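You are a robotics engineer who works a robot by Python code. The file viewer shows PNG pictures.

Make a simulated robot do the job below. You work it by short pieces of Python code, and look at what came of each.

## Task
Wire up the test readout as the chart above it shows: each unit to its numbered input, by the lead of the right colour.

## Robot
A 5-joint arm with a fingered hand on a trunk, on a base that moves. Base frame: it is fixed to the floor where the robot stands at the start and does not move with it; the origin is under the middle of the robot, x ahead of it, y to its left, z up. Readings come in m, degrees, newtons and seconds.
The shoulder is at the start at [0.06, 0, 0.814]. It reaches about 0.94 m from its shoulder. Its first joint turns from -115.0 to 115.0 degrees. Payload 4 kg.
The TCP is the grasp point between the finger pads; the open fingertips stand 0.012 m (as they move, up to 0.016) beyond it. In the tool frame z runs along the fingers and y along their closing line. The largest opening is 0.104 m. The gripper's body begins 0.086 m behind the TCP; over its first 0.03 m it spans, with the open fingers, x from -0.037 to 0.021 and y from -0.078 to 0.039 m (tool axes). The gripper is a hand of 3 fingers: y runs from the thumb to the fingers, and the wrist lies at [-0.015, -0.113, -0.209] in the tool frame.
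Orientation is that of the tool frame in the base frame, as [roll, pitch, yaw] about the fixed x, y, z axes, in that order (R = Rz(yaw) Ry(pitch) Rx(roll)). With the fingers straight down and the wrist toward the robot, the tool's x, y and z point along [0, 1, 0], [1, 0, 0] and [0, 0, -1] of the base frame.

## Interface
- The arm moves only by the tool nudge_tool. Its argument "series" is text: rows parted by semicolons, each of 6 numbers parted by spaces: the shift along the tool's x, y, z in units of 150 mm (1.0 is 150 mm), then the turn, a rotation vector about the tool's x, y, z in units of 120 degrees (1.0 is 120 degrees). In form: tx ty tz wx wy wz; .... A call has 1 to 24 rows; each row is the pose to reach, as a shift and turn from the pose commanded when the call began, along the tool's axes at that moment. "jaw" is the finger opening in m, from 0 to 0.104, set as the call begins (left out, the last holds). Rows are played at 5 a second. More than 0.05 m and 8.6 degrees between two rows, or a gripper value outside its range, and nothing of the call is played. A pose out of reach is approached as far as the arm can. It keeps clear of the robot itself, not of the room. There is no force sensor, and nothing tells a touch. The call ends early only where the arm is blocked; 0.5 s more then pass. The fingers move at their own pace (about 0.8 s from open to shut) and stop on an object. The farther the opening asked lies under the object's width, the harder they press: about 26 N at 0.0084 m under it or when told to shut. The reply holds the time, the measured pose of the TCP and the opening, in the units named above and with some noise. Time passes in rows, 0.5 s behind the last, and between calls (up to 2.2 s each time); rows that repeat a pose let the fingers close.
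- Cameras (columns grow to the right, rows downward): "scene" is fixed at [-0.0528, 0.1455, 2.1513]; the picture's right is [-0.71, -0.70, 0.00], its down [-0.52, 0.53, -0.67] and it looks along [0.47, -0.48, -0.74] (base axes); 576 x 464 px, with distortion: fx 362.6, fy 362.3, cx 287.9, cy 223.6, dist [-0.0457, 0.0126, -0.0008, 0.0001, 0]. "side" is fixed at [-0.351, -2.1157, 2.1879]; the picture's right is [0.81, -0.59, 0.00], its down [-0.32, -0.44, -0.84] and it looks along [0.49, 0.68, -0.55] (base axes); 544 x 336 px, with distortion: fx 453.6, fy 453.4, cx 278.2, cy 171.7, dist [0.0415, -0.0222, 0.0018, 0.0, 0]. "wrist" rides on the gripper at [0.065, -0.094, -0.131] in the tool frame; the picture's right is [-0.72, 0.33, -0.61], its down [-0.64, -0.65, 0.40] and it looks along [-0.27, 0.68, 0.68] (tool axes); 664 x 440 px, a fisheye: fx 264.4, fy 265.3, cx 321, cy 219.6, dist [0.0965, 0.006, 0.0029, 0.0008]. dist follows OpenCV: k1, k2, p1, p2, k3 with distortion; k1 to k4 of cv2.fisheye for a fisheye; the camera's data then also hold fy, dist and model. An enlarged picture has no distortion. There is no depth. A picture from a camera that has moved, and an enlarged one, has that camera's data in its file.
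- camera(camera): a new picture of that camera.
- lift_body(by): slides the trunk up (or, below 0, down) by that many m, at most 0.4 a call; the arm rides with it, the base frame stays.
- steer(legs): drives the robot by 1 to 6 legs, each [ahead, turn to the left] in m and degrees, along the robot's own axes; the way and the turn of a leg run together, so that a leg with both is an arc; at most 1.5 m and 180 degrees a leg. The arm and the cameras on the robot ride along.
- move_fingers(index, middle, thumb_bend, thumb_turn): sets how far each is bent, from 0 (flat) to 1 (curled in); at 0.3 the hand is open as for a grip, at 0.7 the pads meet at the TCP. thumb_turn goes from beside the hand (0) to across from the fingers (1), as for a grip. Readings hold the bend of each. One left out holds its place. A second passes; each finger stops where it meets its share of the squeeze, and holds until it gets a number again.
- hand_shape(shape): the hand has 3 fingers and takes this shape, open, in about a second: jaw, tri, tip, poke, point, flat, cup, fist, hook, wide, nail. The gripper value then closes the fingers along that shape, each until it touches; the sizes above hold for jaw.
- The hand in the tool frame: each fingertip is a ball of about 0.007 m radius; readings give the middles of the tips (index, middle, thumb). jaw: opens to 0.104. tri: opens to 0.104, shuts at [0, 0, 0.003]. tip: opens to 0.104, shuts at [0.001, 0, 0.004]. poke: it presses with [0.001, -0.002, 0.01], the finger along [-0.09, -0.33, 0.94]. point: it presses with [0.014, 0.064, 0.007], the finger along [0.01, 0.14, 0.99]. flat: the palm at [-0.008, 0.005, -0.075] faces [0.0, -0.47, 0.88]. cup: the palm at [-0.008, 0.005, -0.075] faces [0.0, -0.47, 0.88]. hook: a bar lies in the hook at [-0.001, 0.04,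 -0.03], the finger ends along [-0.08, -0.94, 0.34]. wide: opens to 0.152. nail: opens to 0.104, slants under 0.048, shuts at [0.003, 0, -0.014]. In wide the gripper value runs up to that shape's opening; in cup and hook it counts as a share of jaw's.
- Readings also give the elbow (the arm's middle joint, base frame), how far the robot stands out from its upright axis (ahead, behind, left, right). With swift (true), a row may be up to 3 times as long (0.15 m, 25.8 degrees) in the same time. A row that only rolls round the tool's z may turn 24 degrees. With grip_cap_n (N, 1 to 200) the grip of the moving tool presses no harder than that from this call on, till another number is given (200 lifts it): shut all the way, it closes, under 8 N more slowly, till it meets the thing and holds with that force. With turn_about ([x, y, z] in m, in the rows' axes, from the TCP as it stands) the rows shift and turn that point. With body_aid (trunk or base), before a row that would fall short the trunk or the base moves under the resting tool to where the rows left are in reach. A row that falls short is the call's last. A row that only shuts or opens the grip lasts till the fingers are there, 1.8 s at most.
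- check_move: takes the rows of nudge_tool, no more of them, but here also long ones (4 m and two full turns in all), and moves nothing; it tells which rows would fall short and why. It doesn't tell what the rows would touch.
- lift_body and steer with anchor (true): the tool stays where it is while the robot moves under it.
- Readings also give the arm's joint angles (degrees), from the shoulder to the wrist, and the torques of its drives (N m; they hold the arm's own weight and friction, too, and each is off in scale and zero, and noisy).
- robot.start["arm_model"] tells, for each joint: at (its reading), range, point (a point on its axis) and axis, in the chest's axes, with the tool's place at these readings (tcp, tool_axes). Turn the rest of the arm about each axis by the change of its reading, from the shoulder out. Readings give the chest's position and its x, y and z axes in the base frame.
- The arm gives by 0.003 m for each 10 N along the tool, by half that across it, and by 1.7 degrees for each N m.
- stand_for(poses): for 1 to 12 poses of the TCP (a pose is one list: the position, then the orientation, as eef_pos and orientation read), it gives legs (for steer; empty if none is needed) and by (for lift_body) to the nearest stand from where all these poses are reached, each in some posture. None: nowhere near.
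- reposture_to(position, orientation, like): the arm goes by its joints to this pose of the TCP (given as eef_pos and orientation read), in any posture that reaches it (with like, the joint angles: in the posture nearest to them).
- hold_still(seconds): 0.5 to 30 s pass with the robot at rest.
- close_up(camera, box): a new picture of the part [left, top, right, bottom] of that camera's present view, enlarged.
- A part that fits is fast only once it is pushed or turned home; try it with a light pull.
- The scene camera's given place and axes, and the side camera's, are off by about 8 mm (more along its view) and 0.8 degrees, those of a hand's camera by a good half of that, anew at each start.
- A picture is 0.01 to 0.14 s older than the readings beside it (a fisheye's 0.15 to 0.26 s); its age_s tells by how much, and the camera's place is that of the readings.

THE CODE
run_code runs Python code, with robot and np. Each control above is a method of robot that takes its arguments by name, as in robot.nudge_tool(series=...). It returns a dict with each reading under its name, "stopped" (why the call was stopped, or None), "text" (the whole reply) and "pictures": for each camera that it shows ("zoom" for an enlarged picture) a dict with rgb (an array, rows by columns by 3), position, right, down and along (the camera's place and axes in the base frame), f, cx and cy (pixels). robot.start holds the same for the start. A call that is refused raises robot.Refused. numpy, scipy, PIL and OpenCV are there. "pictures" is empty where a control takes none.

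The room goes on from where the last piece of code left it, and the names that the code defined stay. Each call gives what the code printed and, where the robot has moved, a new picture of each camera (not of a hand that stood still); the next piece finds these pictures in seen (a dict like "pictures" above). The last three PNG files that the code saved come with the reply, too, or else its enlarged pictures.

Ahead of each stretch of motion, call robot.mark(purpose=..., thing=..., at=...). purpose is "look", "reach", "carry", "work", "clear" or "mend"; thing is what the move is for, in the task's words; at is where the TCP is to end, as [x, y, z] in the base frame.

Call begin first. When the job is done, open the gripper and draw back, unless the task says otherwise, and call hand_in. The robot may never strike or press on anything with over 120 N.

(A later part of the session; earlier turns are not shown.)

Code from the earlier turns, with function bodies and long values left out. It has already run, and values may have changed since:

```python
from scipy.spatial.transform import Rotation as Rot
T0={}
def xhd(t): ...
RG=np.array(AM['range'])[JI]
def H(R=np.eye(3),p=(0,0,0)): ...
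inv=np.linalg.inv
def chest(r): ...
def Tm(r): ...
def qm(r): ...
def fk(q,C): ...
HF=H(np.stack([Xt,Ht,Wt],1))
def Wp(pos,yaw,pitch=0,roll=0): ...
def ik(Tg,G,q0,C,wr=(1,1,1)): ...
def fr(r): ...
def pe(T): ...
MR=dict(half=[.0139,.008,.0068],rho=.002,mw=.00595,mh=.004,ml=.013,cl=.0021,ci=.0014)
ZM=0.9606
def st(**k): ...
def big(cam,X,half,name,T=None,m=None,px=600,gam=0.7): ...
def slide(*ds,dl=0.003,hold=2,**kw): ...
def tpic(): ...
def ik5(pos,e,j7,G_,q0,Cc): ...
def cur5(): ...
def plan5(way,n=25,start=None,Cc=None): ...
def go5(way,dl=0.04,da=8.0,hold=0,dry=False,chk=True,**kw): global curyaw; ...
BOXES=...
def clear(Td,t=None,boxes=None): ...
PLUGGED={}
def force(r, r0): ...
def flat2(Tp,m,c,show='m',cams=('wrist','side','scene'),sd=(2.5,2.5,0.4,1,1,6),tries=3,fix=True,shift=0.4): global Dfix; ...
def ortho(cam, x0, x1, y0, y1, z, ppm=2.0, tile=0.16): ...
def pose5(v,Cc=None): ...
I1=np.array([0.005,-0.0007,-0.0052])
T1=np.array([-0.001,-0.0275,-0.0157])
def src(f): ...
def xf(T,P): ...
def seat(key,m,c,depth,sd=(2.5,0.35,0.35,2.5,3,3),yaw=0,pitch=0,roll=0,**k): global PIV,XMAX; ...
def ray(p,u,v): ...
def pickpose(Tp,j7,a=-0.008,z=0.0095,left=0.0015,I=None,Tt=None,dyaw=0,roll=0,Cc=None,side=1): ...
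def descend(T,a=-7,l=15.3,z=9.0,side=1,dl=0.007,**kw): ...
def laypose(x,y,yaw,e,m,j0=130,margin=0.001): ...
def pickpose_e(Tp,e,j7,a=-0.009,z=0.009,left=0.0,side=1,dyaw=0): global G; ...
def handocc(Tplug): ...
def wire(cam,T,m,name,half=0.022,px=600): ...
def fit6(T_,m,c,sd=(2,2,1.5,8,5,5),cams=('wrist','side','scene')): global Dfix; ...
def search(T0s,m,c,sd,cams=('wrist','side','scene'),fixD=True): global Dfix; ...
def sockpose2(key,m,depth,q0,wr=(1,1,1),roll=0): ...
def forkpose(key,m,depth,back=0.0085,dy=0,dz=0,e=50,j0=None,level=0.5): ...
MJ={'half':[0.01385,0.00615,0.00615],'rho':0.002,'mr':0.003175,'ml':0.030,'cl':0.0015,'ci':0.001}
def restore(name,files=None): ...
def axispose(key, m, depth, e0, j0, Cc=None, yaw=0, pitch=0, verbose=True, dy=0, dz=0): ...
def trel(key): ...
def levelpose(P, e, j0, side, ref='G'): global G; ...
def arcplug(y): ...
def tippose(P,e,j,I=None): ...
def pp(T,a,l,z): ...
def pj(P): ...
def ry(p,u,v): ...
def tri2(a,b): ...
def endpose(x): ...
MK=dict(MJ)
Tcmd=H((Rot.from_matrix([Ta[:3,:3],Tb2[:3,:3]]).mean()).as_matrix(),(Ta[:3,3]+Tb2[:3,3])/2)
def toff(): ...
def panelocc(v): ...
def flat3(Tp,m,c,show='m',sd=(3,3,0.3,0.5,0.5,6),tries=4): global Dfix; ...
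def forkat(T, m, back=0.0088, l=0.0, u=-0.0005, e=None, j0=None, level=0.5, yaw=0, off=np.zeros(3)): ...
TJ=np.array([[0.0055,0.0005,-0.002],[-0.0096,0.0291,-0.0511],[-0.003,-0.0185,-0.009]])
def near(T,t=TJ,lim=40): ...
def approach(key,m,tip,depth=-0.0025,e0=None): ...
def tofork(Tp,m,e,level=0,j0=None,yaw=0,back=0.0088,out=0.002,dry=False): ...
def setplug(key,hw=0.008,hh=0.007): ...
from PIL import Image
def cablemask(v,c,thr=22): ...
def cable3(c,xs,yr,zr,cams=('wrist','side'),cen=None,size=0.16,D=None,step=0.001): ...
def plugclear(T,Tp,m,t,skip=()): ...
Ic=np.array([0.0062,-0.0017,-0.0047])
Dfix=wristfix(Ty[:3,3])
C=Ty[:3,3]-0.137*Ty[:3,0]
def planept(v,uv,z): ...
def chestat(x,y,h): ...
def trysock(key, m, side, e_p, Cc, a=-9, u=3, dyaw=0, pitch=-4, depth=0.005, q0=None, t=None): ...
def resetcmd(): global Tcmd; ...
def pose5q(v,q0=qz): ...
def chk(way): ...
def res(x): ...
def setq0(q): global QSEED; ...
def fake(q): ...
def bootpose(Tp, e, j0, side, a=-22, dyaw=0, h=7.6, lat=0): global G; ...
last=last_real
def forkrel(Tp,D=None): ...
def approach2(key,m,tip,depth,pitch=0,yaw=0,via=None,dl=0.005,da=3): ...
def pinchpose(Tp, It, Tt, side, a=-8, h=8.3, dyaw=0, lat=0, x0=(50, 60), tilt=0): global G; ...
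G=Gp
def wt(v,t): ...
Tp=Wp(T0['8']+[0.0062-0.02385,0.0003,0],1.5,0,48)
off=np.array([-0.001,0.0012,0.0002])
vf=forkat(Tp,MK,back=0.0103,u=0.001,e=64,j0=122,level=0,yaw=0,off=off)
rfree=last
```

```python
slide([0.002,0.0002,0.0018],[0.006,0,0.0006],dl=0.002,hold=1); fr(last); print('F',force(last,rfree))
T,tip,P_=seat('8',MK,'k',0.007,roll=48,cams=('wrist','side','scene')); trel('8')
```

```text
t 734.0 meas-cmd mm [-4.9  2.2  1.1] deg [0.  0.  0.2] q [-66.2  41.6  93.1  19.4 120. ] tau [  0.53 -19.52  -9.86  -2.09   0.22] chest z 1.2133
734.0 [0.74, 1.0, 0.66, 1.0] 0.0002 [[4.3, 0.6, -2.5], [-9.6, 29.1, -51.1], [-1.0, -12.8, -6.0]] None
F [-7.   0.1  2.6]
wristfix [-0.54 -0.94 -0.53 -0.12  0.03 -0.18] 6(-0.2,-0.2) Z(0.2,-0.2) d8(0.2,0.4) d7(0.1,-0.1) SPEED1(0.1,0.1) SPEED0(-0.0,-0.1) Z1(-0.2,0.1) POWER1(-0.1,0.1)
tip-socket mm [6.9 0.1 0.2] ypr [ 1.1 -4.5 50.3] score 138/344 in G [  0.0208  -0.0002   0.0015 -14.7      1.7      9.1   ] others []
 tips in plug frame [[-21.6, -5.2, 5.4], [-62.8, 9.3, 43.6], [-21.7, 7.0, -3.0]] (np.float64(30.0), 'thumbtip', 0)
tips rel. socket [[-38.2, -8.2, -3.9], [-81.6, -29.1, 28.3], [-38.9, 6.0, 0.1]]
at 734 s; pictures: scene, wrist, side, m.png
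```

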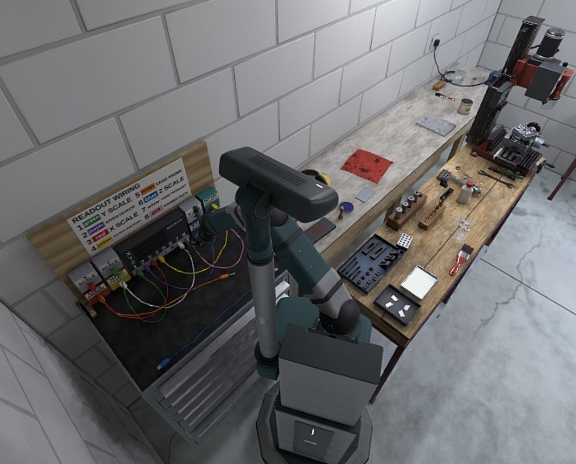

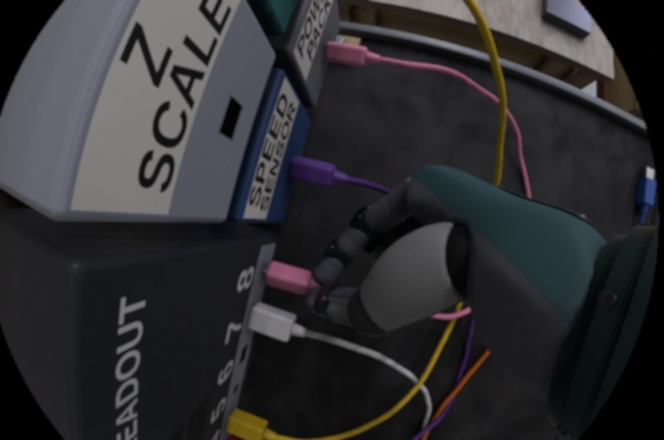

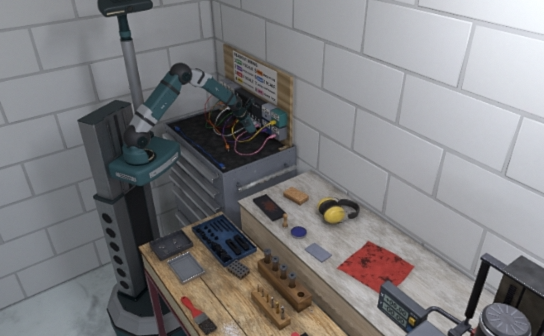

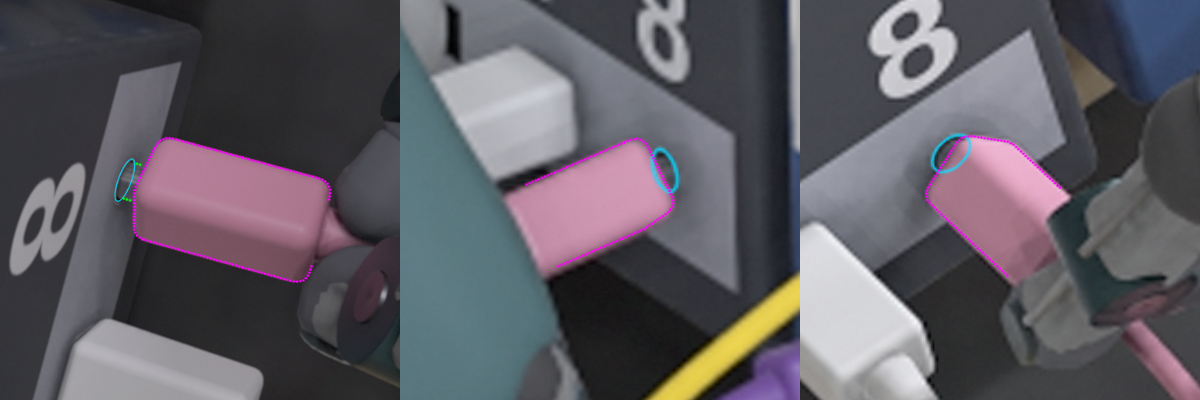

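```python
slide([0.001,0.0003,0.0022],[0.005,0.0002,0.0008],dl=0.002,hold=1); fr(last); print('F',force(last,rfree))
T,tip,P_=seat('8',MK,'k',0.009,roll=50,cams=('wrist','side','scene')); trel('8')
```

```text
t 735.5 meas-cmd mm [-8.6  2.2  0.8] deg [0.02 0.22 0.27] q [-66.2  41.9  91.8  20.7 119.9] tau [  0.73 -21.78 -13.34  -3.68   0.45] chest z 1.2145
735.5 [0.74, 1.0, 0.67, 1.0] 0.0001 [[4.5, 1.3, -2.0], [-9.6, 29.1, -51.1], [0.9, -13.3, -6.3]] None
F [-14.1  -0.3   1.2]
wristfix [-1.02  0.05  0.34 -0.05 -0.01  0.03] Z(0.1,-0.1) d8(0.1,0.0) SPEED1(-0.0,-0.0) SPEED0(-0.0,0.0) Z1(-0.0,0.1)
tip-socket mm [9.5 0.1 0.2] ypr [ 0.1 -2.7 52.4] score 116/325 in G [  0.0205  -0.0029   0.0001 -16.8      2.1     11.    ] others []
 tips in plug frame [[-21.9, -3.7, 6.6], [-63.7, 11.4, 44.1], [-20.8, 9.6, -1.5]] (np.float64(26.0), 'thumbtip', 0)
tips rel. socket [[-36.2, -7.5, -0.8], [-79.6, -27.9, 32.0], [-35.4, 7.1, 4.8]]
at 735 s; pictures: scene, wrist, side, m.png
```

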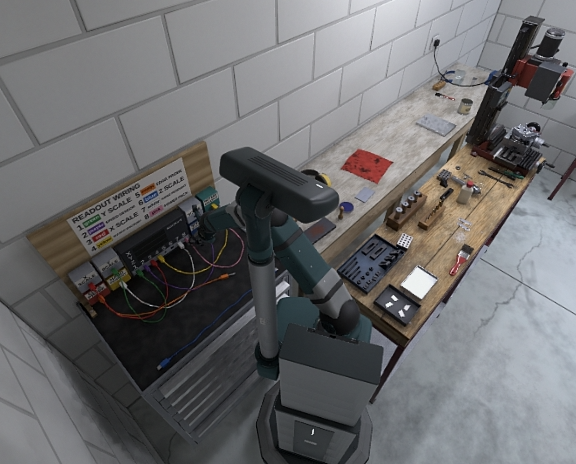

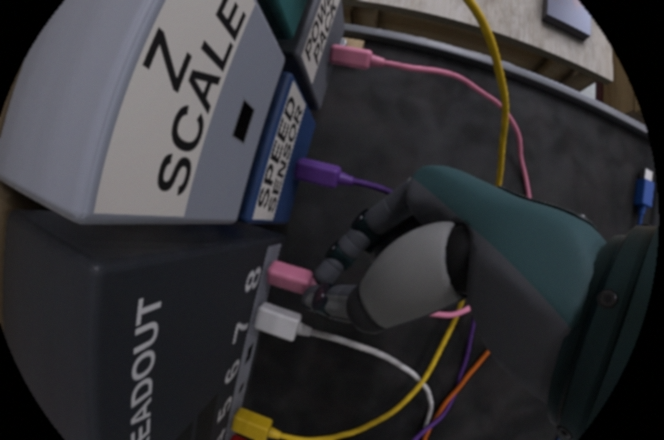

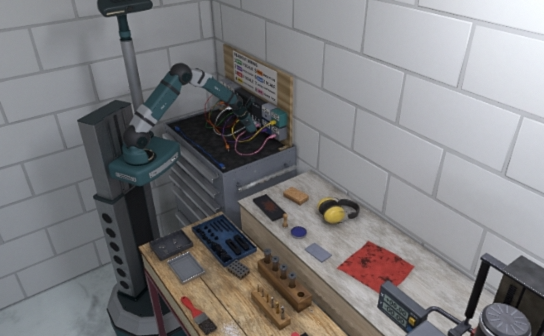

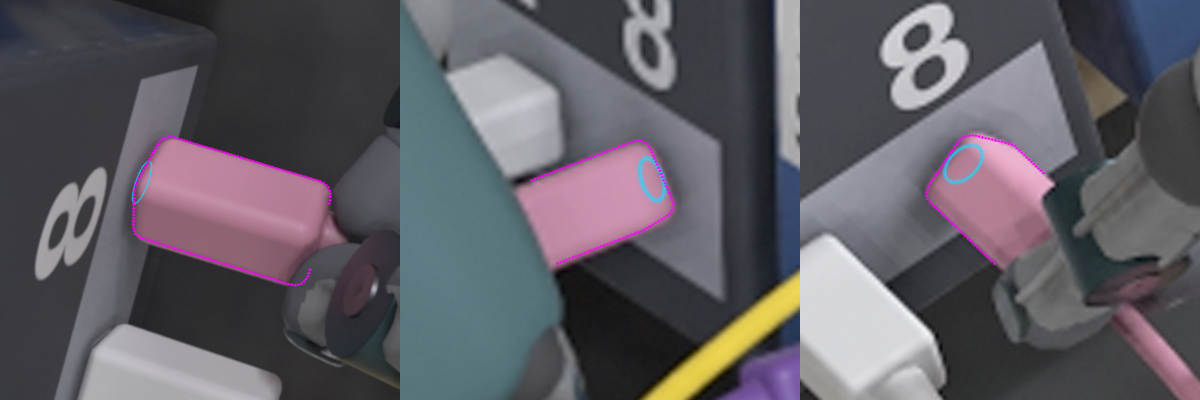

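```python
slide([0.0035,0,-0.0005],dl=0.002,hold=1); fr(last); print('F',force(last,rfree))
T,tip,P_=seat('8',MK,'k',0.010,roll=52,cams=('wrist','side','scene')); trel('8')
```

```text
t 736.5 meas-cmd mm [-12.2  -1.1  -1.6] deg [-0.13  0.53  0.05] q [-66.1  42.3  91.5  20.8 120. ] tau [ -2.81 -28.35 -18.75  -6.18   0.44] chest z 1.215
736.5 [0.76, 1.0, 0.69, 1.0] 0.0028 [[5.7, -0.9, -8.2], [-9.6, 29.1, -51.1], [-2.8, -18.3, -8.6]] None
F [-21.1  -6.5  -5.6]
wristfix [-0.83 -0.69  0.29 -0.09  0.03  0.11] Z(0.1,-0.1) d8(0.1,-0.0) SPEED1(-0.0,-0.0) SPEED0(-0.0,0.1) Z1(-0.1,0.1)
tip-socket mm [9.8 0.2 0. ] ypr [ 0.1  1.7 53.5] score 124/336 in G [  0.0227   0.003    0.0009 -19.3      5.2     12.    ] others []
 tips in plug frame [[-23.0, -5.2, 9.1], [-66.2, 2.5, 41.4], [-23.4, 7.1, -6.0]] (np.float64(28.1), 'thumbtip', 0)
tips rel. socket [[-36.9, -10.3, 2.7], [-79.3, -31.8, 29.4], [-37.3, 9.1, 3.5]]
at 736 s; pictures: scene, wrist, side, m.png
```

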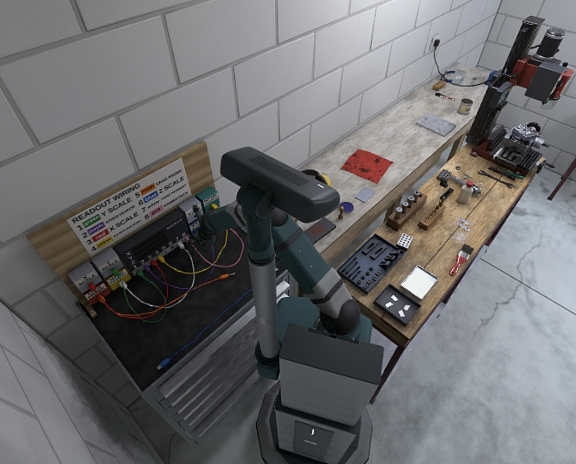

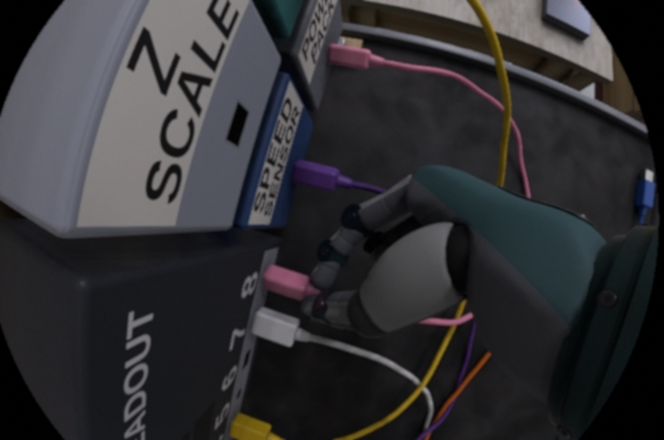

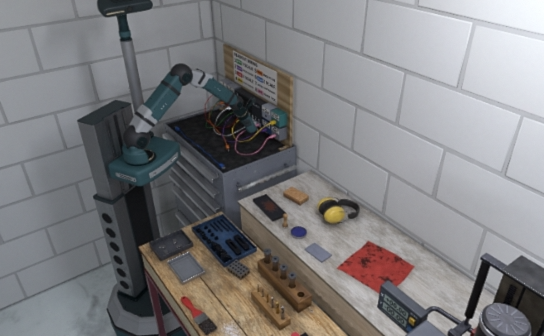

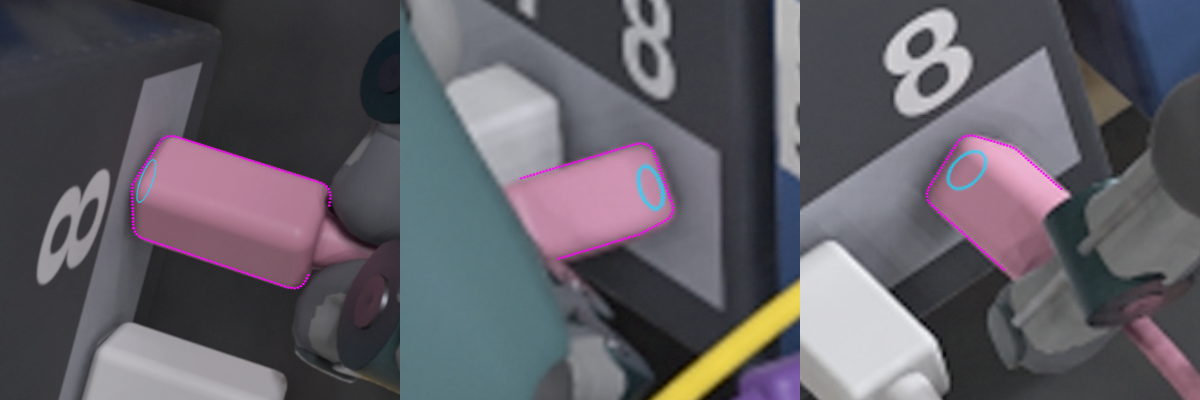

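```python
print(near(Tm(last),xhd(last['fingertips']),30))
slide([-0.012,0,0],dl=0.004,hold=1); fr(last); print('F',force(last,rfree))
T,tip,P_=seat('8',MK,'k',0.010,roll=52,cams=('wrist','side','scene')); trel('8')
```

```text
{'panel': (28.1, 'thumbtip'), 'plug7': (7.5, 'thumbtip'), 'boot7': (9.7, 'thumbtip'), 'plugSPEED': (20.2, 'idx1'), 'bootSPEED': (14.7, 'idx1')}
t 737.8 meas-cmd mm [-2.5 -0.1  1.8] deg [ 0.13  0.05 -0.06] q [-66.2  41.2  93.2  19.6 120.2] tau [ -2.09 -19.65  -7.76  -0.84  -0.04] chest z 1.2142
737.8 [0.75, 1.0, 0.68, 1.0] 0.0024 [[8.0, -0.2, -5.7], [-9.6, 29.1, -51.1], [-1.2, -15.4, -7.7]] None
F [ 1.2 -2.9 -0.1]
wristfix [-0.21 -2.29  1.8  -0.08 -0.05 -0.19] 6(-0.1,-0.2) Z(0.1,-0.4) d8(0.2,0.4) d7(0.1,0.0) SPEED1(0.0,0.1) SPEED0(-0.1,0.0) Z1(-0.1,0.0)
tip-socket mm [ 9.9  0.  -0.1] ypr [ 0.4  1.4 52.6] score 136/346 in G [  0.023   -0.0006  -0.0035 -19.       5.8     11.    ] others []
 tips in plug frame [[-22.3, -3.3, 12.6], [-68.6, 5.9, 44.3], [-24.6, 8.6, -0.4]] (np.float64(28.4), 'idxtip', 0)
tips rel. socket [[-36.0, -12.3, 6.0], [-81.5, -32.2, 33.7], [-38.5, 5.2, 7.7]]
at 738 s; pictures: scene, wrist, side, m.png
```

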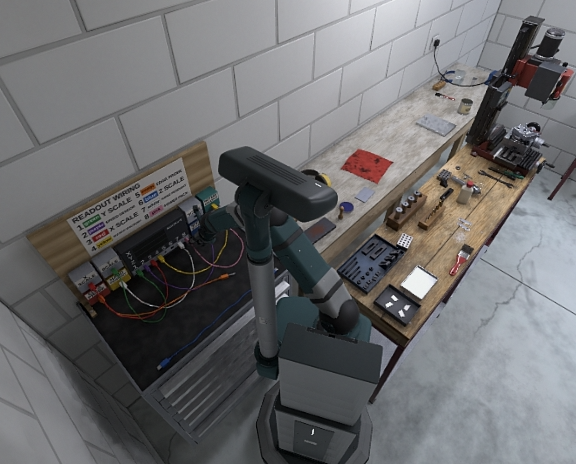

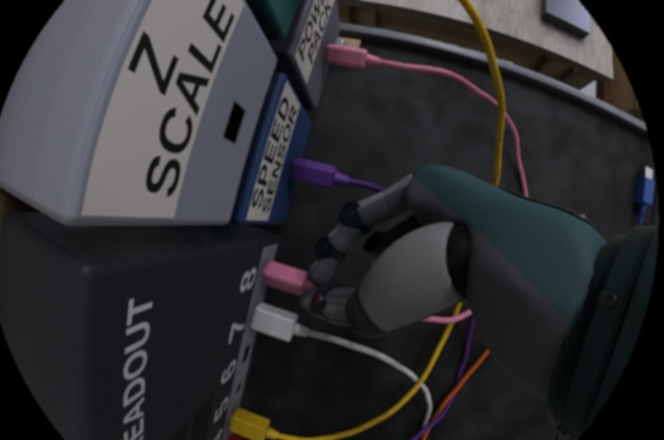

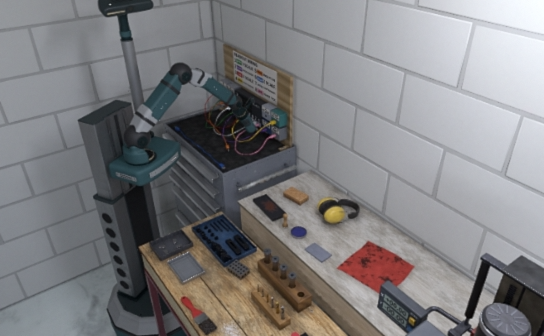

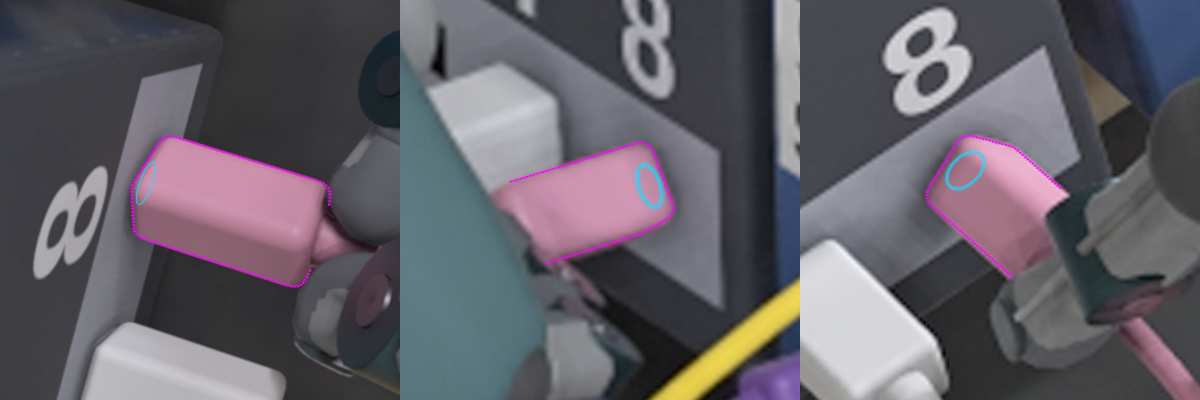

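```python
slide([-0.007,0.0005,-0.001],dl=0.004,hold=0); fr(last); print('F',force(last,rfree))
robot.mark(purpose="clear",thing="pink lead in input 8",at=list(np.round(Tcmd[:3,3],4)))
st(index=0.715,thumb_bend=0.58)
T,tip,P_=seat('8',MK,'k',0.010,roll=52,cams=('wrist','side','scene')); trel('8')
big('wrist',T0['8']+[-0.005,0.012,0],0.03,'b1',px=700)
o=ortho('side',0.52,0.90,-0.47,0.0,ZM+0.006,ppm=2.0); Image.fromarray(o).save('o.png')
```

```text
t 738.7 meas-cmd mm [-1.6  1.4  0.5] deg [0.13 0.05 0.14] q [-66.4  40.5  94.8  18.7 120.3] tau [ -0.35 -19.73  -6.34  -0.59  -0.07] chest z 1.2142
738.7 [0.75, 1.0, 0.64, 1.0] 0.0004 [[8.0, -0.2, -5.7], [-9.6, 29.1, -51.1], [2.2, -14.2, -7.7]] None
F [ 2.7 -0.3  0.1]
739.6 [0.71, 1.0, 0.58, 1.0] 0.015 [[9.2, 1.4, 4.6], [-9.6, 29.1, -51.1], [-0.4, -21.5, -12.0]] None
    [ -0.47 -18.75  -6.42  -0.52   0.02]
wristfix [ 0.23  0.51  1.04  0.    0.08 -0.15] 6(-0.1,-0.4) 5(-0.2,0.0) Z(0.1,-0.3) d8(0.2,0.3) d7(0.1,-0.0) SPEED1(0.1,0.1) d6(0.1,0.1) SPEED0(0.0,-0.1) Z1(-0.2,0.1) POWER1(-0.1,0.2)
tip-socket mm [ 9.6 -0.1  0.1] ypr [-1.9  0.4 51.9] score 148/371 in G [  0.0282  -0.0037   0.0007 -20.2      3.2     10.1   ] others []
 tips in plug frame [[-22.4, -11.5, 4.5], [-72.1, 4.8, 42.9], [-29.6, 16.1, -4.2]] (np.float64(29.7), 'idxtip', 0)
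tips rel. socket [[-37.0, -9.2, -5.9], [-87.1, -27.6, 31.0], [-43.2, 15.0, 10.5]]
at 740 s; pictures: scene, wrist, side, m.png, b1.png, o.png
```

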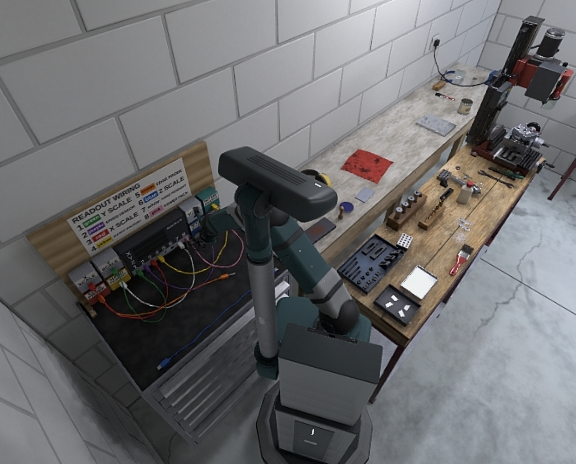

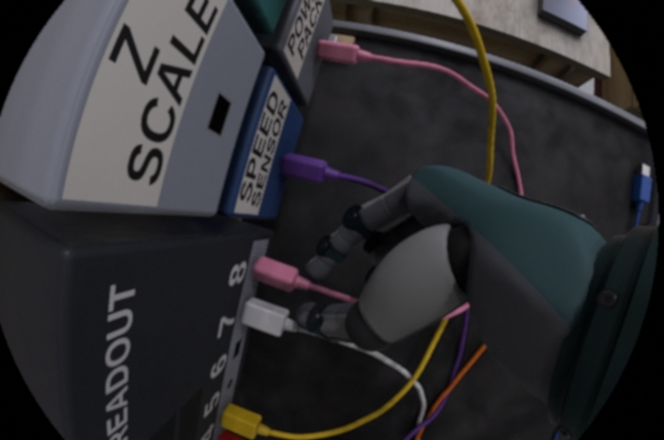

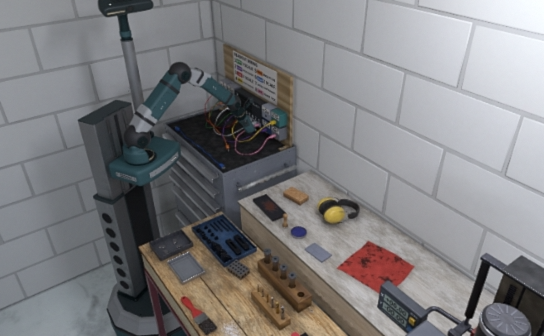

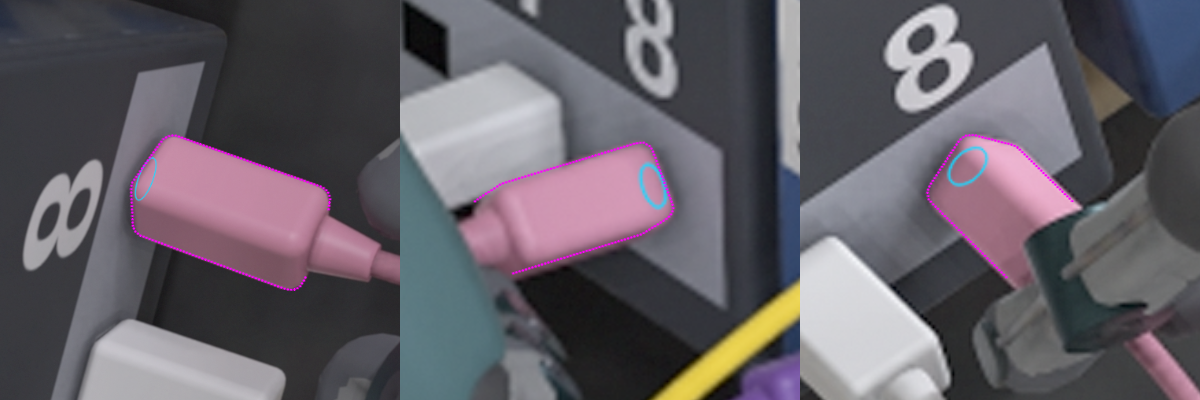

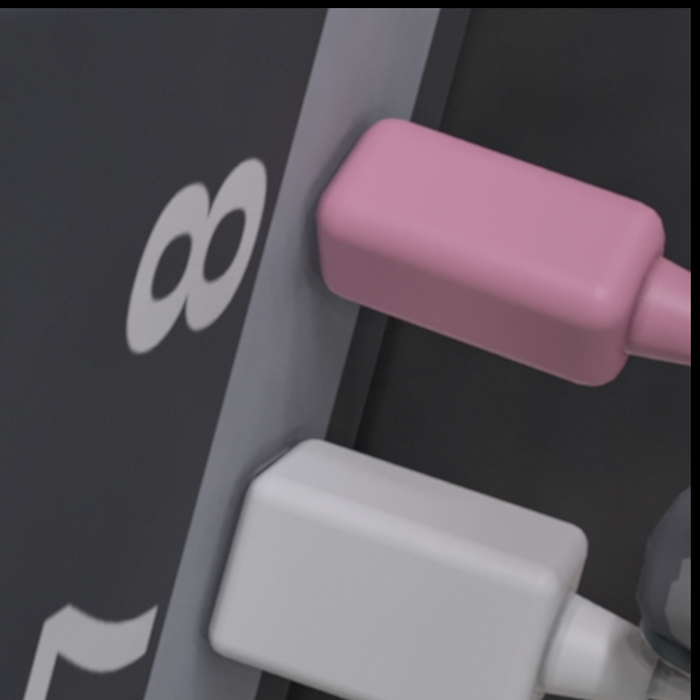

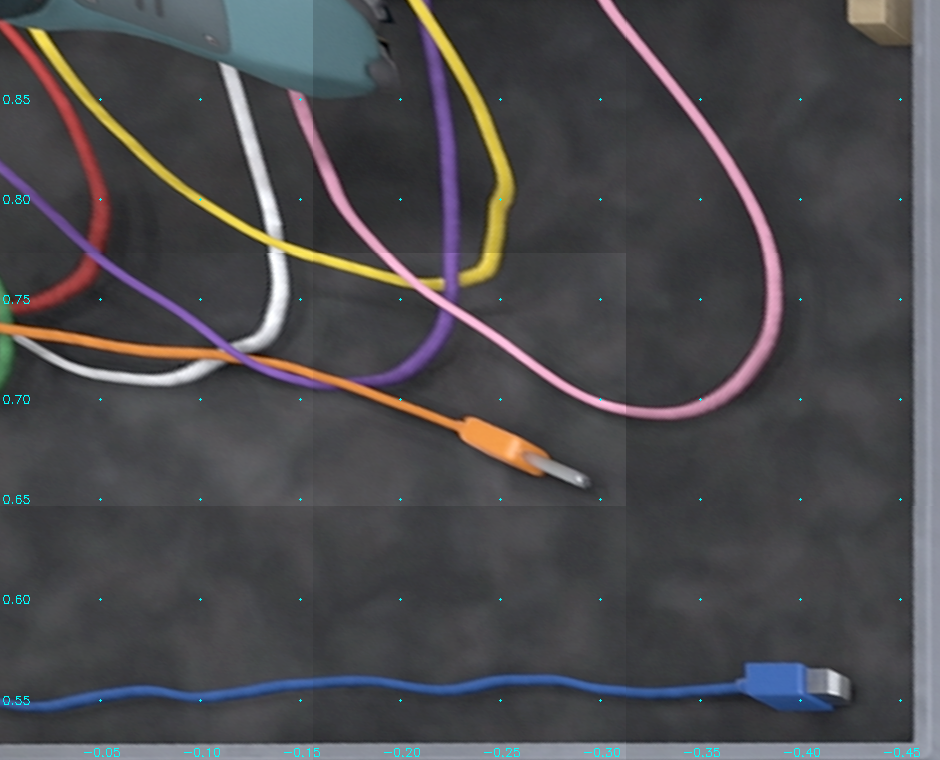

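```python
PLUGGED['8']='k'; setplug('8',0.0085,0.0085)
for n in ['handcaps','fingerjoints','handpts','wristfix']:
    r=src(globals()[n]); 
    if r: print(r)
print(I1,T1,Ic,C)
Tb=Wp([0.5565,-0.3948,ZM+0.0068],-89)
Dsave=Dfix
Tb=flat2(Tb,MR,'b',cams=('side','scene','wrist'),fix=True); Dfix=Dsave
o=ortho('scene',0.50,0.74,-0.47,-0.2,ZM+0.016,ppm=3.0); o2=ortho('side',0.50,0.74,-0.47,-0.2,ZM+0.016,ppm=3.0); Image.fromarray(np.hstack([o,o2])).save('o.png')
```

```text
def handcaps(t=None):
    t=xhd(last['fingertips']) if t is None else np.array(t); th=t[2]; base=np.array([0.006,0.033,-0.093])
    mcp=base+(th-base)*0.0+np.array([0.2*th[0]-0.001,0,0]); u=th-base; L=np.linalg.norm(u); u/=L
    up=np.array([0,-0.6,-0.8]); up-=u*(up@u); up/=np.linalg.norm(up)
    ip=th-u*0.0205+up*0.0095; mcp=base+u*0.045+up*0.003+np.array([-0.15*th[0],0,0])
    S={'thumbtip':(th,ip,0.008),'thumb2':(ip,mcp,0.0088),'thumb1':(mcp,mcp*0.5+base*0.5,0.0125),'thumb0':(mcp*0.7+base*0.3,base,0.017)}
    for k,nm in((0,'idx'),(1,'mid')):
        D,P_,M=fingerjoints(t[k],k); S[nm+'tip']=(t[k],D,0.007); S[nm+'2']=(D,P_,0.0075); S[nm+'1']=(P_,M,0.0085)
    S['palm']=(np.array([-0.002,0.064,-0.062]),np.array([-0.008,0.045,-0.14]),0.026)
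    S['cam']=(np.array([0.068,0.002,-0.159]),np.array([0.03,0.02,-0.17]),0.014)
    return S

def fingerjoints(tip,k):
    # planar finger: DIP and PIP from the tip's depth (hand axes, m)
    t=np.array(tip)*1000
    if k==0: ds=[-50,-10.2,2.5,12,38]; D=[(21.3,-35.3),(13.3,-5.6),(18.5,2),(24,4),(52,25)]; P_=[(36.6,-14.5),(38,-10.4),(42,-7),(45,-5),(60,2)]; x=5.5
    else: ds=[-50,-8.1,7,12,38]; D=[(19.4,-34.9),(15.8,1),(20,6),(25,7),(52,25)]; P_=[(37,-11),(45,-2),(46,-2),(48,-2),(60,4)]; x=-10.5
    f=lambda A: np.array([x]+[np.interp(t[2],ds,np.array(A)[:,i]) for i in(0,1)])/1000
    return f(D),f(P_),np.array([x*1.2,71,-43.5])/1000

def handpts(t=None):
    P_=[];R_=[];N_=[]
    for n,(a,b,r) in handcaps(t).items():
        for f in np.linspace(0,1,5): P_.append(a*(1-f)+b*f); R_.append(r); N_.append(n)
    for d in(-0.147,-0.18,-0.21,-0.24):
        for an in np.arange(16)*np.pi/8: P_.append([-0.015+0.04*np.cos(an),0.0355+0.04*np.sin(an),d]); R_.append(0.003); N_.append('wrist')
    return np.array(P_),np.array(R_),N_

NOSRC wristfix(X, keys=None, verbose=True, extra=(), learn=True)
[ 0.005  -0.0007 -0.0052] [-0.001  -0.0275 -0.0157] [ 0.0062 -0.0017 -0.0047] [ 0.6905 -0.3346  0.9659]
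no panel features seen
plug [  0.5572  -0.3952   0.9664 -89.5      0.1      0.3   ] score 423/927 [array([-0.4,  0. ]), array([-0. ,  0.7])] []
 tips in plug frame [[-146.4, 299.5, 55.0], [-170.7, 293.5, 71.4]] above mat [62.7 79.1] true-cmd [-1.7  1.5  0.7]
at 740 s; pictures: m.png, o.png
```

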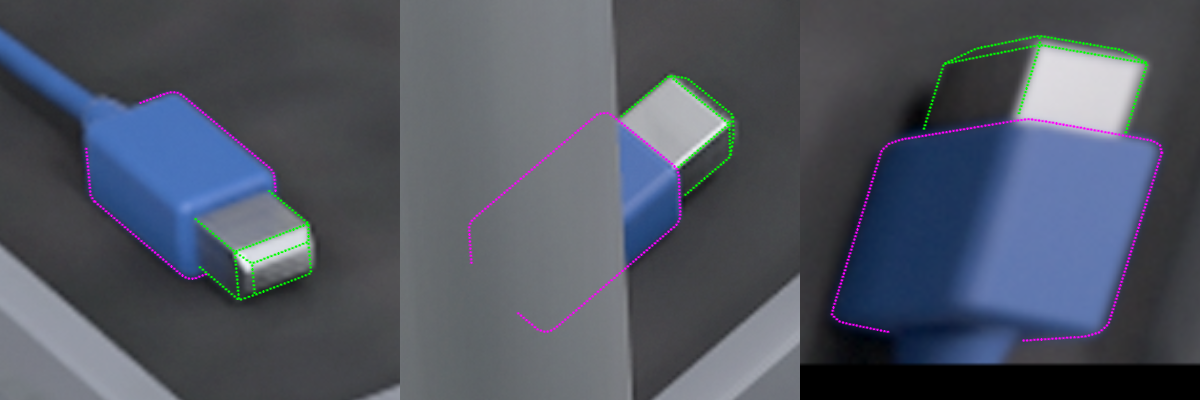

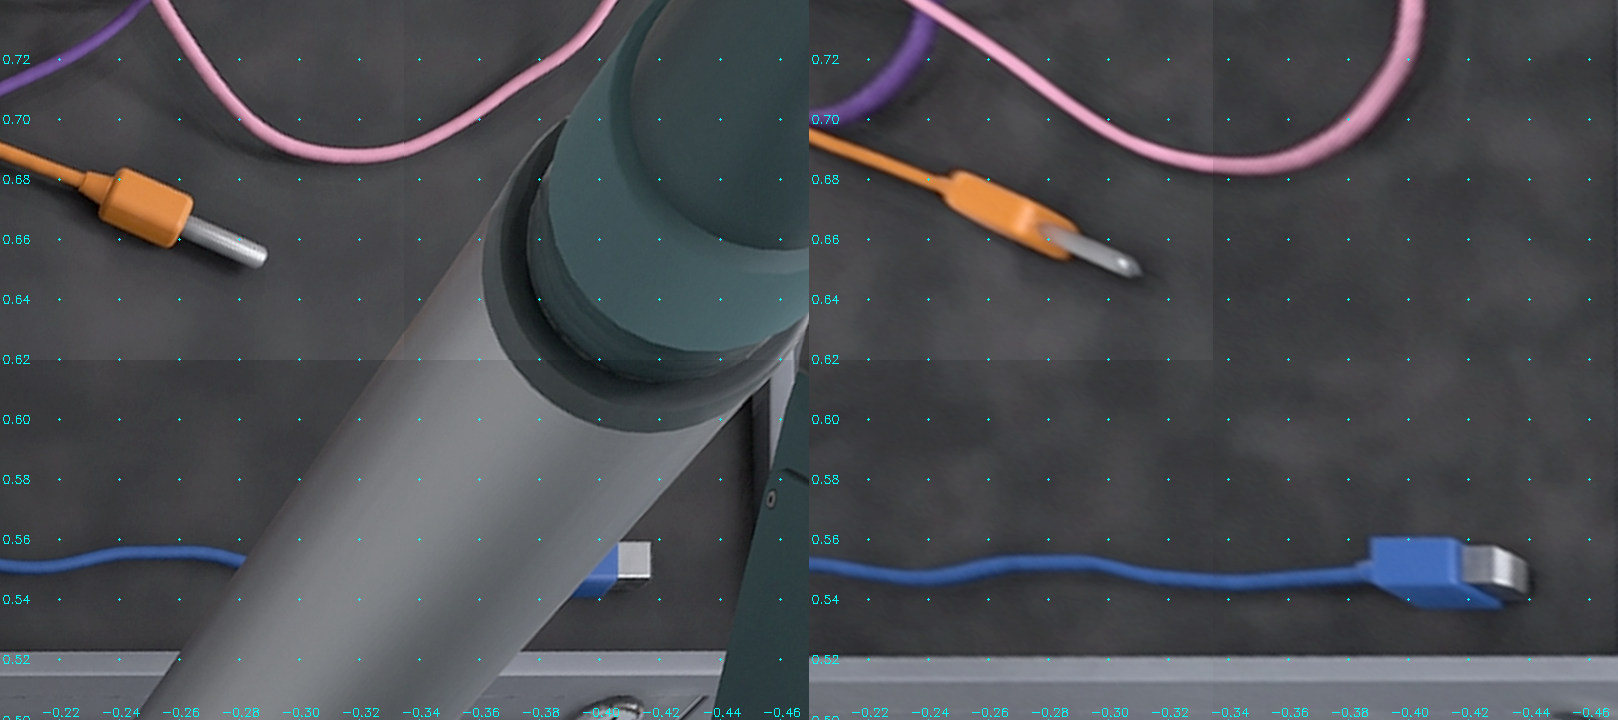

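```python
BOXES['rimF']=([0.50,-0.468,0.5],[0.524,0.22,0.9766])
It=np.array([0.0062,0.0003,-0.003]); Tt=np.array([-0.001,-0.0235,-0.0125])
TO=np.array([[0.005,-0.0007,-0.0055],TJ[1],[-0.003,-0.036,-0.0235]])
Tb0=Wp([0.5568,-0.395,ZM+0.0068],-89.3)
def arc2(T,R,y,sgn=1):
    y0=pe(T)[3]; c=T[:3,3]+sgn*R*T[:3,1]*[1,1,0]; d=np.radians(y-y0); Rz=Rot.from_rotvec([0,0,d]).as_matrix()
    return Wp(c+Rz@(T[:3,3]-c),y)
lastS=last
x0=(72,-30)
last=fake([-50,15,110,40,-30])
for y in [-89.3,-80,-70,-60,-50,-45,-40,-36,-33,-31,-29]:
    Tp=arc2(Tb0,0.09,y); G_,v=pinchpose(Tp,It,Tt,1,a=-8,h=8.8,x0=x0); x0=v[3:]
    Gs=G; G=G_; T=pose5(v); G=Gs; q,_=ik5(v[:3],v[3],v[4],G_,qm(last),chest(last))
    print(y,np.round(v,3),np.round(q),near(T,TO,15))
last=lastS
```

```text
-89.3 [ 0.557 -0.387  0.969 68.344  1.081] [-48.  22. 136.  -0.   1.] {'mat': (3.7, 'idxtip'), 'rimF': (-4.3, 'thumbtip')}
-80 [ 0.557 -0.402  0.969 66.849 -9.82 ] [-47.  22. 136.  -2. -10.] {'mat': (3.8, 'idxtip'), 'rimF': (-4.2, 'thumbtip')}
-70 [  0.559  -0.417   0.969  64.026 -21.498] [-46.  22. 137.  -5. -21.] {'mat': (3.8, 'idxtip'), 'rimF': (-0.8, 'thumbtip')}
-60 [  0.565  -0.432   0.969  59.203 -33.289] [-46.  22. 139. -12. -33.] {'mat': (3.9, 'idxtip'), 'rimR': (3.9, 'thumbtip'), 'rimF': (5.0, 'thumbtip')}
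-50 [  0.573  -0.446   0.969  50.437 -45.615] [-46.  24. 143. -26. -46.] {'mat': (3.8, 'idxtip'), 'rimR': (-11.4, 'thumbtip'), 'rimF': (12.4, 'thumbtip')}
-45 [  0.577  -0.452   0.969  42.89  -52.374] [-46.  26. 146. -40. -52.] {'mat': (3.8, 'idxtip'), 'rimR': (-7.9, 'thumbtip'), 'rimF': (13.6, 'thumb2')}
-40 [  0.583  -0.458   0.969  30.11  -60.363] [-46.  34. 150. -64. -60.] {'mat': (2.5, 'thumbtip'), 'rimR': (-5.7, 'thumbtip'), 'rimF': (13.6, 'thumb2')}
-36 [  0.587  -0.462   0.969   3.227 -71.931] [ -47.   61.  146. -113.  -72.] {'mat': (-0.6, 'thumbtip'), 'rimR': (-13.9, 'thumb2'), 'rimF': (-12.0, 'thumb0')}
-33 [  0.591  -0.465   0.969  -4.028 -74.705] [ -47.   67.  141. -122.  -75.] {'mat': (-8.0, 'thumb0'), 'rimR': (-12.7, 'thumb2'), 'rimF': (-21.1, 'thumb0')}
-31 [  0.594  -0.467   0.969  -4.005 -74.694] [ -47.   67.  141. -122.  -75.] {'mat': (-7.9, 'thumb0'), 'rimR': (-11.8, 'thumb2'), 'rimF': (-18.4, 'thumb0')}
-29 [  0.596  -0.469   0.969  -3.982 -74.683] [ -46.   66.  141. -121.  -75.] {'mat': (-7.9, 'thumb0'), 'rimR': (-13.5, 'thumb2'), 'rimF': (-16.1, 'palm')}
at 740 s; pictures: none, as the robot has not moved
```

```python
def arc2(T,R,y):
    c=T[:3,3]-R*T[:3,0]*[1,1,0]; return Wp(c+R*np.array([np.cos(np.radians(y)),np.sin(np.radians(y)),0]),y)
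x0=(68,0)
last=fake([-50,22,136,0,0])
for y in [-89.3,-80,-70,-60,-50,-45,-40,-36,-33,-31,-29,-27,-25]:
    Tp=arc2(Tb0,0.09,y); G_,v=pinchpose(Tp,It,Tt,1,a=-8,h=8.8,x0=x0); x0=v[3:]
    Gs=G; G=G_; T=pose5(v); G=Gs; q,_=ik5(v[:3],v[3],v[4],G_,qm(last),chest(last))
    print(y,np.round(v,3),np.round(q),near(T,TO,15))
    if y>-42:
        Pn=H(p=[0.008,0,-0.002]); Gt=G_@Pn@H(p=[0.0269,0,0])
        q6,er,an=ik(Wp(T0['6']+[0.005,0,0],0),Gt,np.array([-70,50,75,10,-60.]),chest(last),(1,1,1)); T6=fk(q6,chest(last))
        print('      at 6: e %.0f'%(q6[1]+q6[2]+q6[3]-90),np.round(q6),'ypr',pe(T6@G_@Pn)[3:],near(T6,np.array([It,TJ[1],Tt]),12))
last=lastS; print(RG)
```

```text
-89.3 [ 0.557 -0.387  0.969 68.344  1.081] [-48.  22. 136.  -0.   1.] {'mat': (3.7, 'idxtip'), 'rimF': (-4.3, 'thumbtip')}
-80 [ 0.57  -0.386  0.969 67.305 -7.134] [-50.  23. 134.  -0.  -7.] {'mat': (3.8, 'idxtip'), 'rimF': (9.0, 'thumbtip')}
-70 [  0.584  -0.382   0.969  65.589 -15.812] [-52.  24. 133.  -1. -16.] {'mat': (3.8, 'idxtip')}
-60 [  0.597  -0.376   0.969  63.051 -24.432] [-54.  25. 133.  -4. -24.] {'mat': (3.8, 'idxtip')}
-50 [  0.608  -0.368   0.969  59.289 -33.125] [-56.  25. 133.  -9. -33.] {'mat': (3.9, 'idxtip')}
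-45 [  0.614  -0.363   0.969  56.719 -37.562] [-57.  25. 135. -13. -38.] {'mat': (3.9, 'idxtip')}
-40 [  0.619  -0.358   0.969  53.469 -42.113] [-59.  25. 136. -18. -42.] {'mat': (3.8, 'idxtip')}
      at 6: e 56 [-77.  48.  78.  20. -60.] ypr [ -6.9  -3.4 -10.1] {'panel': (3.4, 'mid1'), 'plug4': (-1.7, 'idx1'), 'plug7': (6.8, 'thumbtip'), 'boot7': (11.0, 'thumbtip'), 'boot4': (3.4, 'idx1')}
-36 [  0.622  -0.353   0.969  50.184 -45.883] [-60.  26. 138. -24. -46.] {'mat': (3.8, 'idxtip')}
      at 6: e 52 [-77.  46.  82.  13. -61.] ypr [-7.1 -3.  -9. ] {'panel': (5.3, 'mid1'), 'plug4': (-0.6, 'idx1'), 'plug7': (6.9, 'thumbtip'), 'boot7': (11.1, 'thumbtip'), 'boot4': (4.0, 'idx1')}
-33 [  0.624  -0.35    0.969  47.166 -48.825] [-61.  27. 139. -29. -49.] {'mat': (3.8, 'idxtip')}
      at 6: e 48 [-77.  45.  86.   8. -61.] ypr [-7.2 -2.7 -8. ] {'panel': (7.1, 'mid1'), 'plug4': (0.2, 'idx2'), 'plug7': (6.9, 'thumbtip'), 'boot7': (11.1, 'thumbtip'), 'boot4': (4.7, 'idx1')}
-31 [  0.626  -0.347   0.969  44.803 -50.863] [-61.  27. 141. -33. -51.] {'mat': (3.8, 'idxtip')}
      at 6: e 46 [-77.  44.  88.   4. -62.] ypr [-7.2 -2.5 -7.3] {'panel': (8.6, 'mid1'), 'plug4': (0.7, 'idx2'), 'plug7': (6.8, 'thumbtip'), 'boot7': (11.0, 'thumbtip'), 'boot4': (5.2, 'idx1')}
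-29 [  0.627  -0.345   0.969  42.078 -52.984] [-62.  28. 142. -38. -53.] {'mat': (3.7, 'idxtip')}
      at 6: e 43 [-77.  44.  91.  -1. -62.] ypr [-7.1 -2.2 -6.6] {'panel': (10.2, 'mid1'), 'plug4': (1.2, 'idx2'), 'plug7': (6.8, 'thumbtip'), 'boot7': (11.0, 'thumbtip'), 'boot4': (5.7, 'idx1')}
-27 [  0.629  -0.342   0.969  38.888 -55.216] [-62.  29. 143. -44. -55.] {'mat': (3.4, 'thumbtip')}
      at 6: e 40 [-77.  43.  93.  -7. -63.] ypr [-7.1 -2.  -5.8] {'plug4': (1.7, 'idx2'), 'plug7': (6.7, 'thumbtip'), 'boot7': (10.9, 'thumbtip'), 'boot4': (6.3, 'idx1')}
-25 [  0.63   -0.34    0.969  35.073 -57.604] [-63.  31. 145. -51. -58.] {'mat': (3.0, 'thumbtip')}
      at 6: e 36 [-77.  43.  96. -14. -64.] ypr [-6.9 -1.7 -4.9] {'plug4': (2.3, 'idx2'), 'plug7': (6.5, 'thumbtip'), 'boot7': (10.7, 'thumbtip'), 'boot4': (6.8, 'idx1')}
[[-112.  112.]
 [ -18.  155.]
 [   2.  147.]
 [-115.  115.]
 [-172.  172.]]
at 740 s; pictures: none, as the robot has not moved
```

```python
Dsave=Dfix
To=flat2(Wp([0.674,-0.252,ZM+0.00615],-113),MJ,'o',cams=('side','scene'),fix=False,sd=(4,4,0.4,1,1,6)); Dfix=Dsave
BOXES['ojack']=([0.650,-0.297,0.9],[0.672,-0.262,ZM+0.010]); BOXES['obody']=([0.660,-0.268,0.9],[0.686,-0.236,ZM+0.0125])
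TS=np.array([[0.005,-0.0007,-0.0055],TJ[1],[-0.0015,-0.033,-0.021]])   # index 0.755, thumb 0.50
def sweeppose(Tp,a,gap,h,x0):
    # open pinch, level, the thumb 'gap' from the plug's right face
    L=np.linalg.norm(TS[0]-TS[2])*1000
    return pinchpose(Tp,TS[0],TS[2],1,a=a,h=h,lat=L/2-15-gap,x0=x0)
last=fake([-50,22,136,0,0]); x0=(68,0); SW=[]
for y in [-89.3,-80,-70,-60,-50,-42,-35,-30]:
    Tp=arc2(Tb0,0.10,y); G_,v=sweeppose(Tp,-4,2.5 if y<-89 else 0,8.5,x0); x0=v[3:]; SW.append(v)
    Gs=G; G=G_; T=pose5(v); G=Gs; q,_=ik5(v[:3],v[3],v[4],G_,qm(last),chest(last))
    print(y,np.round(v,3),np.round(q),near(T,TS,15),np.round(xf(inv(Tp)@T@HF,TS[[0,2]])*1000,1).tolist())
last=lastS
```

```text
plug [   0.6767   -0.252     0.9667 -113.6      -0.2      -0.3   ] score 263/456 [array([0.1, 0. ]), array([-0. ,  0.1])] []
 tips in plug frame [[-76.1, 161.1, 57.9], [-95.7, 145.5, 74.3]] above mat [62.7 79.1] true-cmd [-1.7  1.5  0.7]
-89.3 [ 0.557 -0.391  0.969 63.93  -4.518] [-48.  23. 138.  -6.  -5.] {'mat': (0.5, 'thumbtip'), 'rimF': (6.3, 'thumbtip')} [[-4.0, 18.9, 1.7], [-4.0, -17.5, 1.7]]
-80 [  0.575  -0.389   0.969  62.746 -12.631] [-50.  24. 135.  -6. -13.] {'mat': (0.5, 'thumbtip')} [[-4.0, 21.4, 1.7], [-4.0, -15.0, 1.7]]
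-70 [  0.591  -0.384   0.969  60.782 -21.339] [-53.  25. 134.  -8. -21.] {'mat': (0.5, 'thumbtip')} [[-4.0, 21.4, 1.7], [-4.0, -15.0, 1.7]]
-60 [  0.606  -0.377   0.969  57.888 -30.051] [-55.  26. 133. -11. -30.] {'mat': (0.5, 'thumbtip')} [[-4.0, 21.4, 1.7], [-4.0, -15.0, 1.7]]
-50 [  0.62   -0.366   0.969  53.611 -38.941] [-58.  27. 134. -17. -39.] {'mat': (0.5, 'thumbtip')} [[-4.0, 21.4, 1.7], [-4.0, -15.0, 1.7]]
-42 [  0.629  -0.357   0.969  48.587 -46.38 ] [-60.  28. 136. -25. -46.] {'mat': (0.5, 'thumbtip')} [[-4.0, 21.4, 1.7], [-4.0, -15.0, 1.7]]
-35 [  0.636  -0.347   0.969  42.162 -53.401] [-62.  29. 139. -36. -53.] {'mat': (0.5, 'thumbtip'), 'ojack': (9.1, 'idx2')} [[-4.0, 21.4, 1.7], [-4.0, -15.0, 1.7]]
-30 [  0.64   -0.34    0.969  35.493 -59.016] [-63.  32. 142. -49. -59.] {'mat': (0.5, 'thumbtip'), 'ojack': (3.1, 'idx2')} [[-4.0, 21.4, 1.7], [-4.0, -15.0, 1.7]]
at 740 s; pictures: m.png
```

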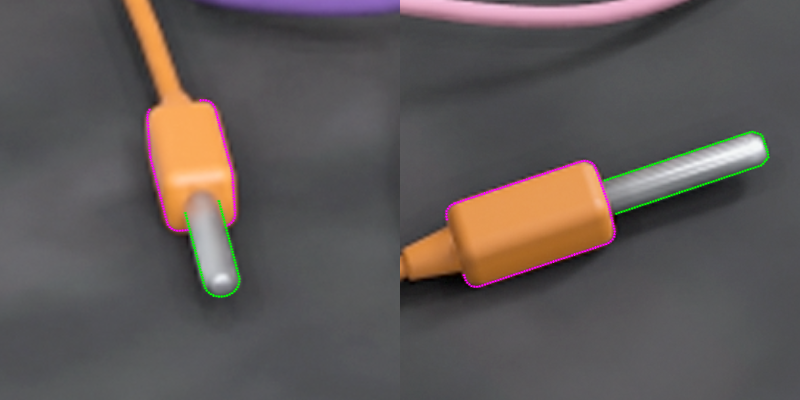

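```python
last=fake([-50,22,136,0,0]); G_,v0=sweeppose(Tb0,-4,2.5,8.5,(64,-4)); last=lastS
G=G_; c5=cur5(); print(c5,v0)
w1=c5+[-0.012,-0.002,0.03,0,0]; w2=np.array([0.78,-0.262,1.10,64,95]); w3=np.array([0.62,-0.36,1.06,64,20]); w4=v0+[0.002,0,0.026,0,0]
way=[w1,w2,w3,w4]
chk(way)
Td=plan5(way)[0]; print(near(np.array(Td),xhd(last['fingertips']),20))
robot.mark(purpose="reach",thing="blue lead, right plug",at=list(np.round(Td[-1][:3,3],4)))
_cl=clear
go5(way,dl=0.035,da=8,chk=False,grip_cap_n=16); st(index=0.755,thumb_bend=0.50)
Tb=flat2(Tb0,MR,'b')
```

```text
[  0.8501  -0.2289   1.0399  64.0056 120.1814] [ 0.5575 -0.391   0.9691 63.93   -4.5179]
[-48.  18. 137.  -2.  -5.] True every row is in reach
fingertips at the last pose, as now bent (base frame): [[0.583, -0.387, 0.987], [0.581, -0.403, 1.05], [0.554, -0.391, 0.993]]
{'mat': (19.2, 'idxtip'), 'plug7': (8.8, 'thumbtip'), 'boot7': (7.6, 'thumbtip'), 'bootSPEED': (19.0, 'idx1'), 'plug8': (0.6, 'idxtip'), 'boot8': (0.9, 'idxtip')}
clear mm {'panel': (np.float64(28.1), 'idxtip', 0), 'board': (np.float64(74.1), 'idxtip', 0), 'mat': (np.float64(19.2), 'idxtip', 99), 'footR': (np.float64(139.5), 'idx1', 0), 'rimR': (np.float64(51.7), 'mid1', 99), 'plug4': (np.float64(96.1), 'thumbtip', 0), 'plug7': (np.float64(8.8), 'thumbtip', 0), 'plugPOWER': (np.float64(83.1), 'idx1', 0), 'boot7': (np.float64(7.6), 'thumbtip', 0), 'boot4': (np.float64(99.9), 'thumbtip', 0), 'plug3': (np.float64(126.8), 'thumbtip', 0), 'boot3': (np.float64(130.8), 'thumbtip', 0), 'plug1': (np.float64(188.8), 'thumbtip', 0), 'boot1': (np.float64(192.9), 'thumbtip', 0), 'bootPOWER': (np.float64(81.1), 'idx1', 0), 'plugSPEED': (np.float64(25.4), 'idx1', 0), 'bootSPEED': (np.float64(19.0), 'idx1', 0), 'plugROT': (np.float64(85.5), 'palm', 2), 'bootROT':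 (np.float64(82.5), 'palm', 3), 'plug2': (np.float64(157.3), 'thumbtip', 0), 'boot2': (np.float64(161.8), 'thumbtip', 0), 'plug8': (np.float64(0.6), 'idxtip', 0), 'boot8': (np.float64(0.9), 'idxtip', 1), 'rimF': (np.float64(27.1), 'thumbtip', 99), 'ojack': (np.float64(95.6), 'idxtip', 90), 'obody': (np.float64(111.7), 'thumbtip', 59)}
t 743.3 meas-cmd mm [-0.5  1.6  0.7] deg [-0.18 -0.38  0.13] q [-48.5  17.9 137.7  -2.   -4.5] tau [  0.14 -11.66  -4.7   -0.42   0.09] chest z 1.2142
744.2 [0.75, 1.0, 0.55, 1.0] 0.0168 [[6.3, -0.5, -4.4], [-9.6, 29.1, -51.1], [0.3, -29.1, -17.7]] None
    [ -0.44 -11.03  -4.5   -0.49   0.06]
no panel features seen
plug [  0.5578  -0.395    0.967  -90.3      0.1      0.3   ] score 178/389 [array([-0.5,  0.7])] []
 tips in plug frame [[-7.0, 20.6, 28.1], [-6.0, -11.5, 27.7]] above mat [34.6 34.1] true-cmd [-0.2  1.4  1. ]
at 744 s; pictures: scene, wrist, side, m.png
```

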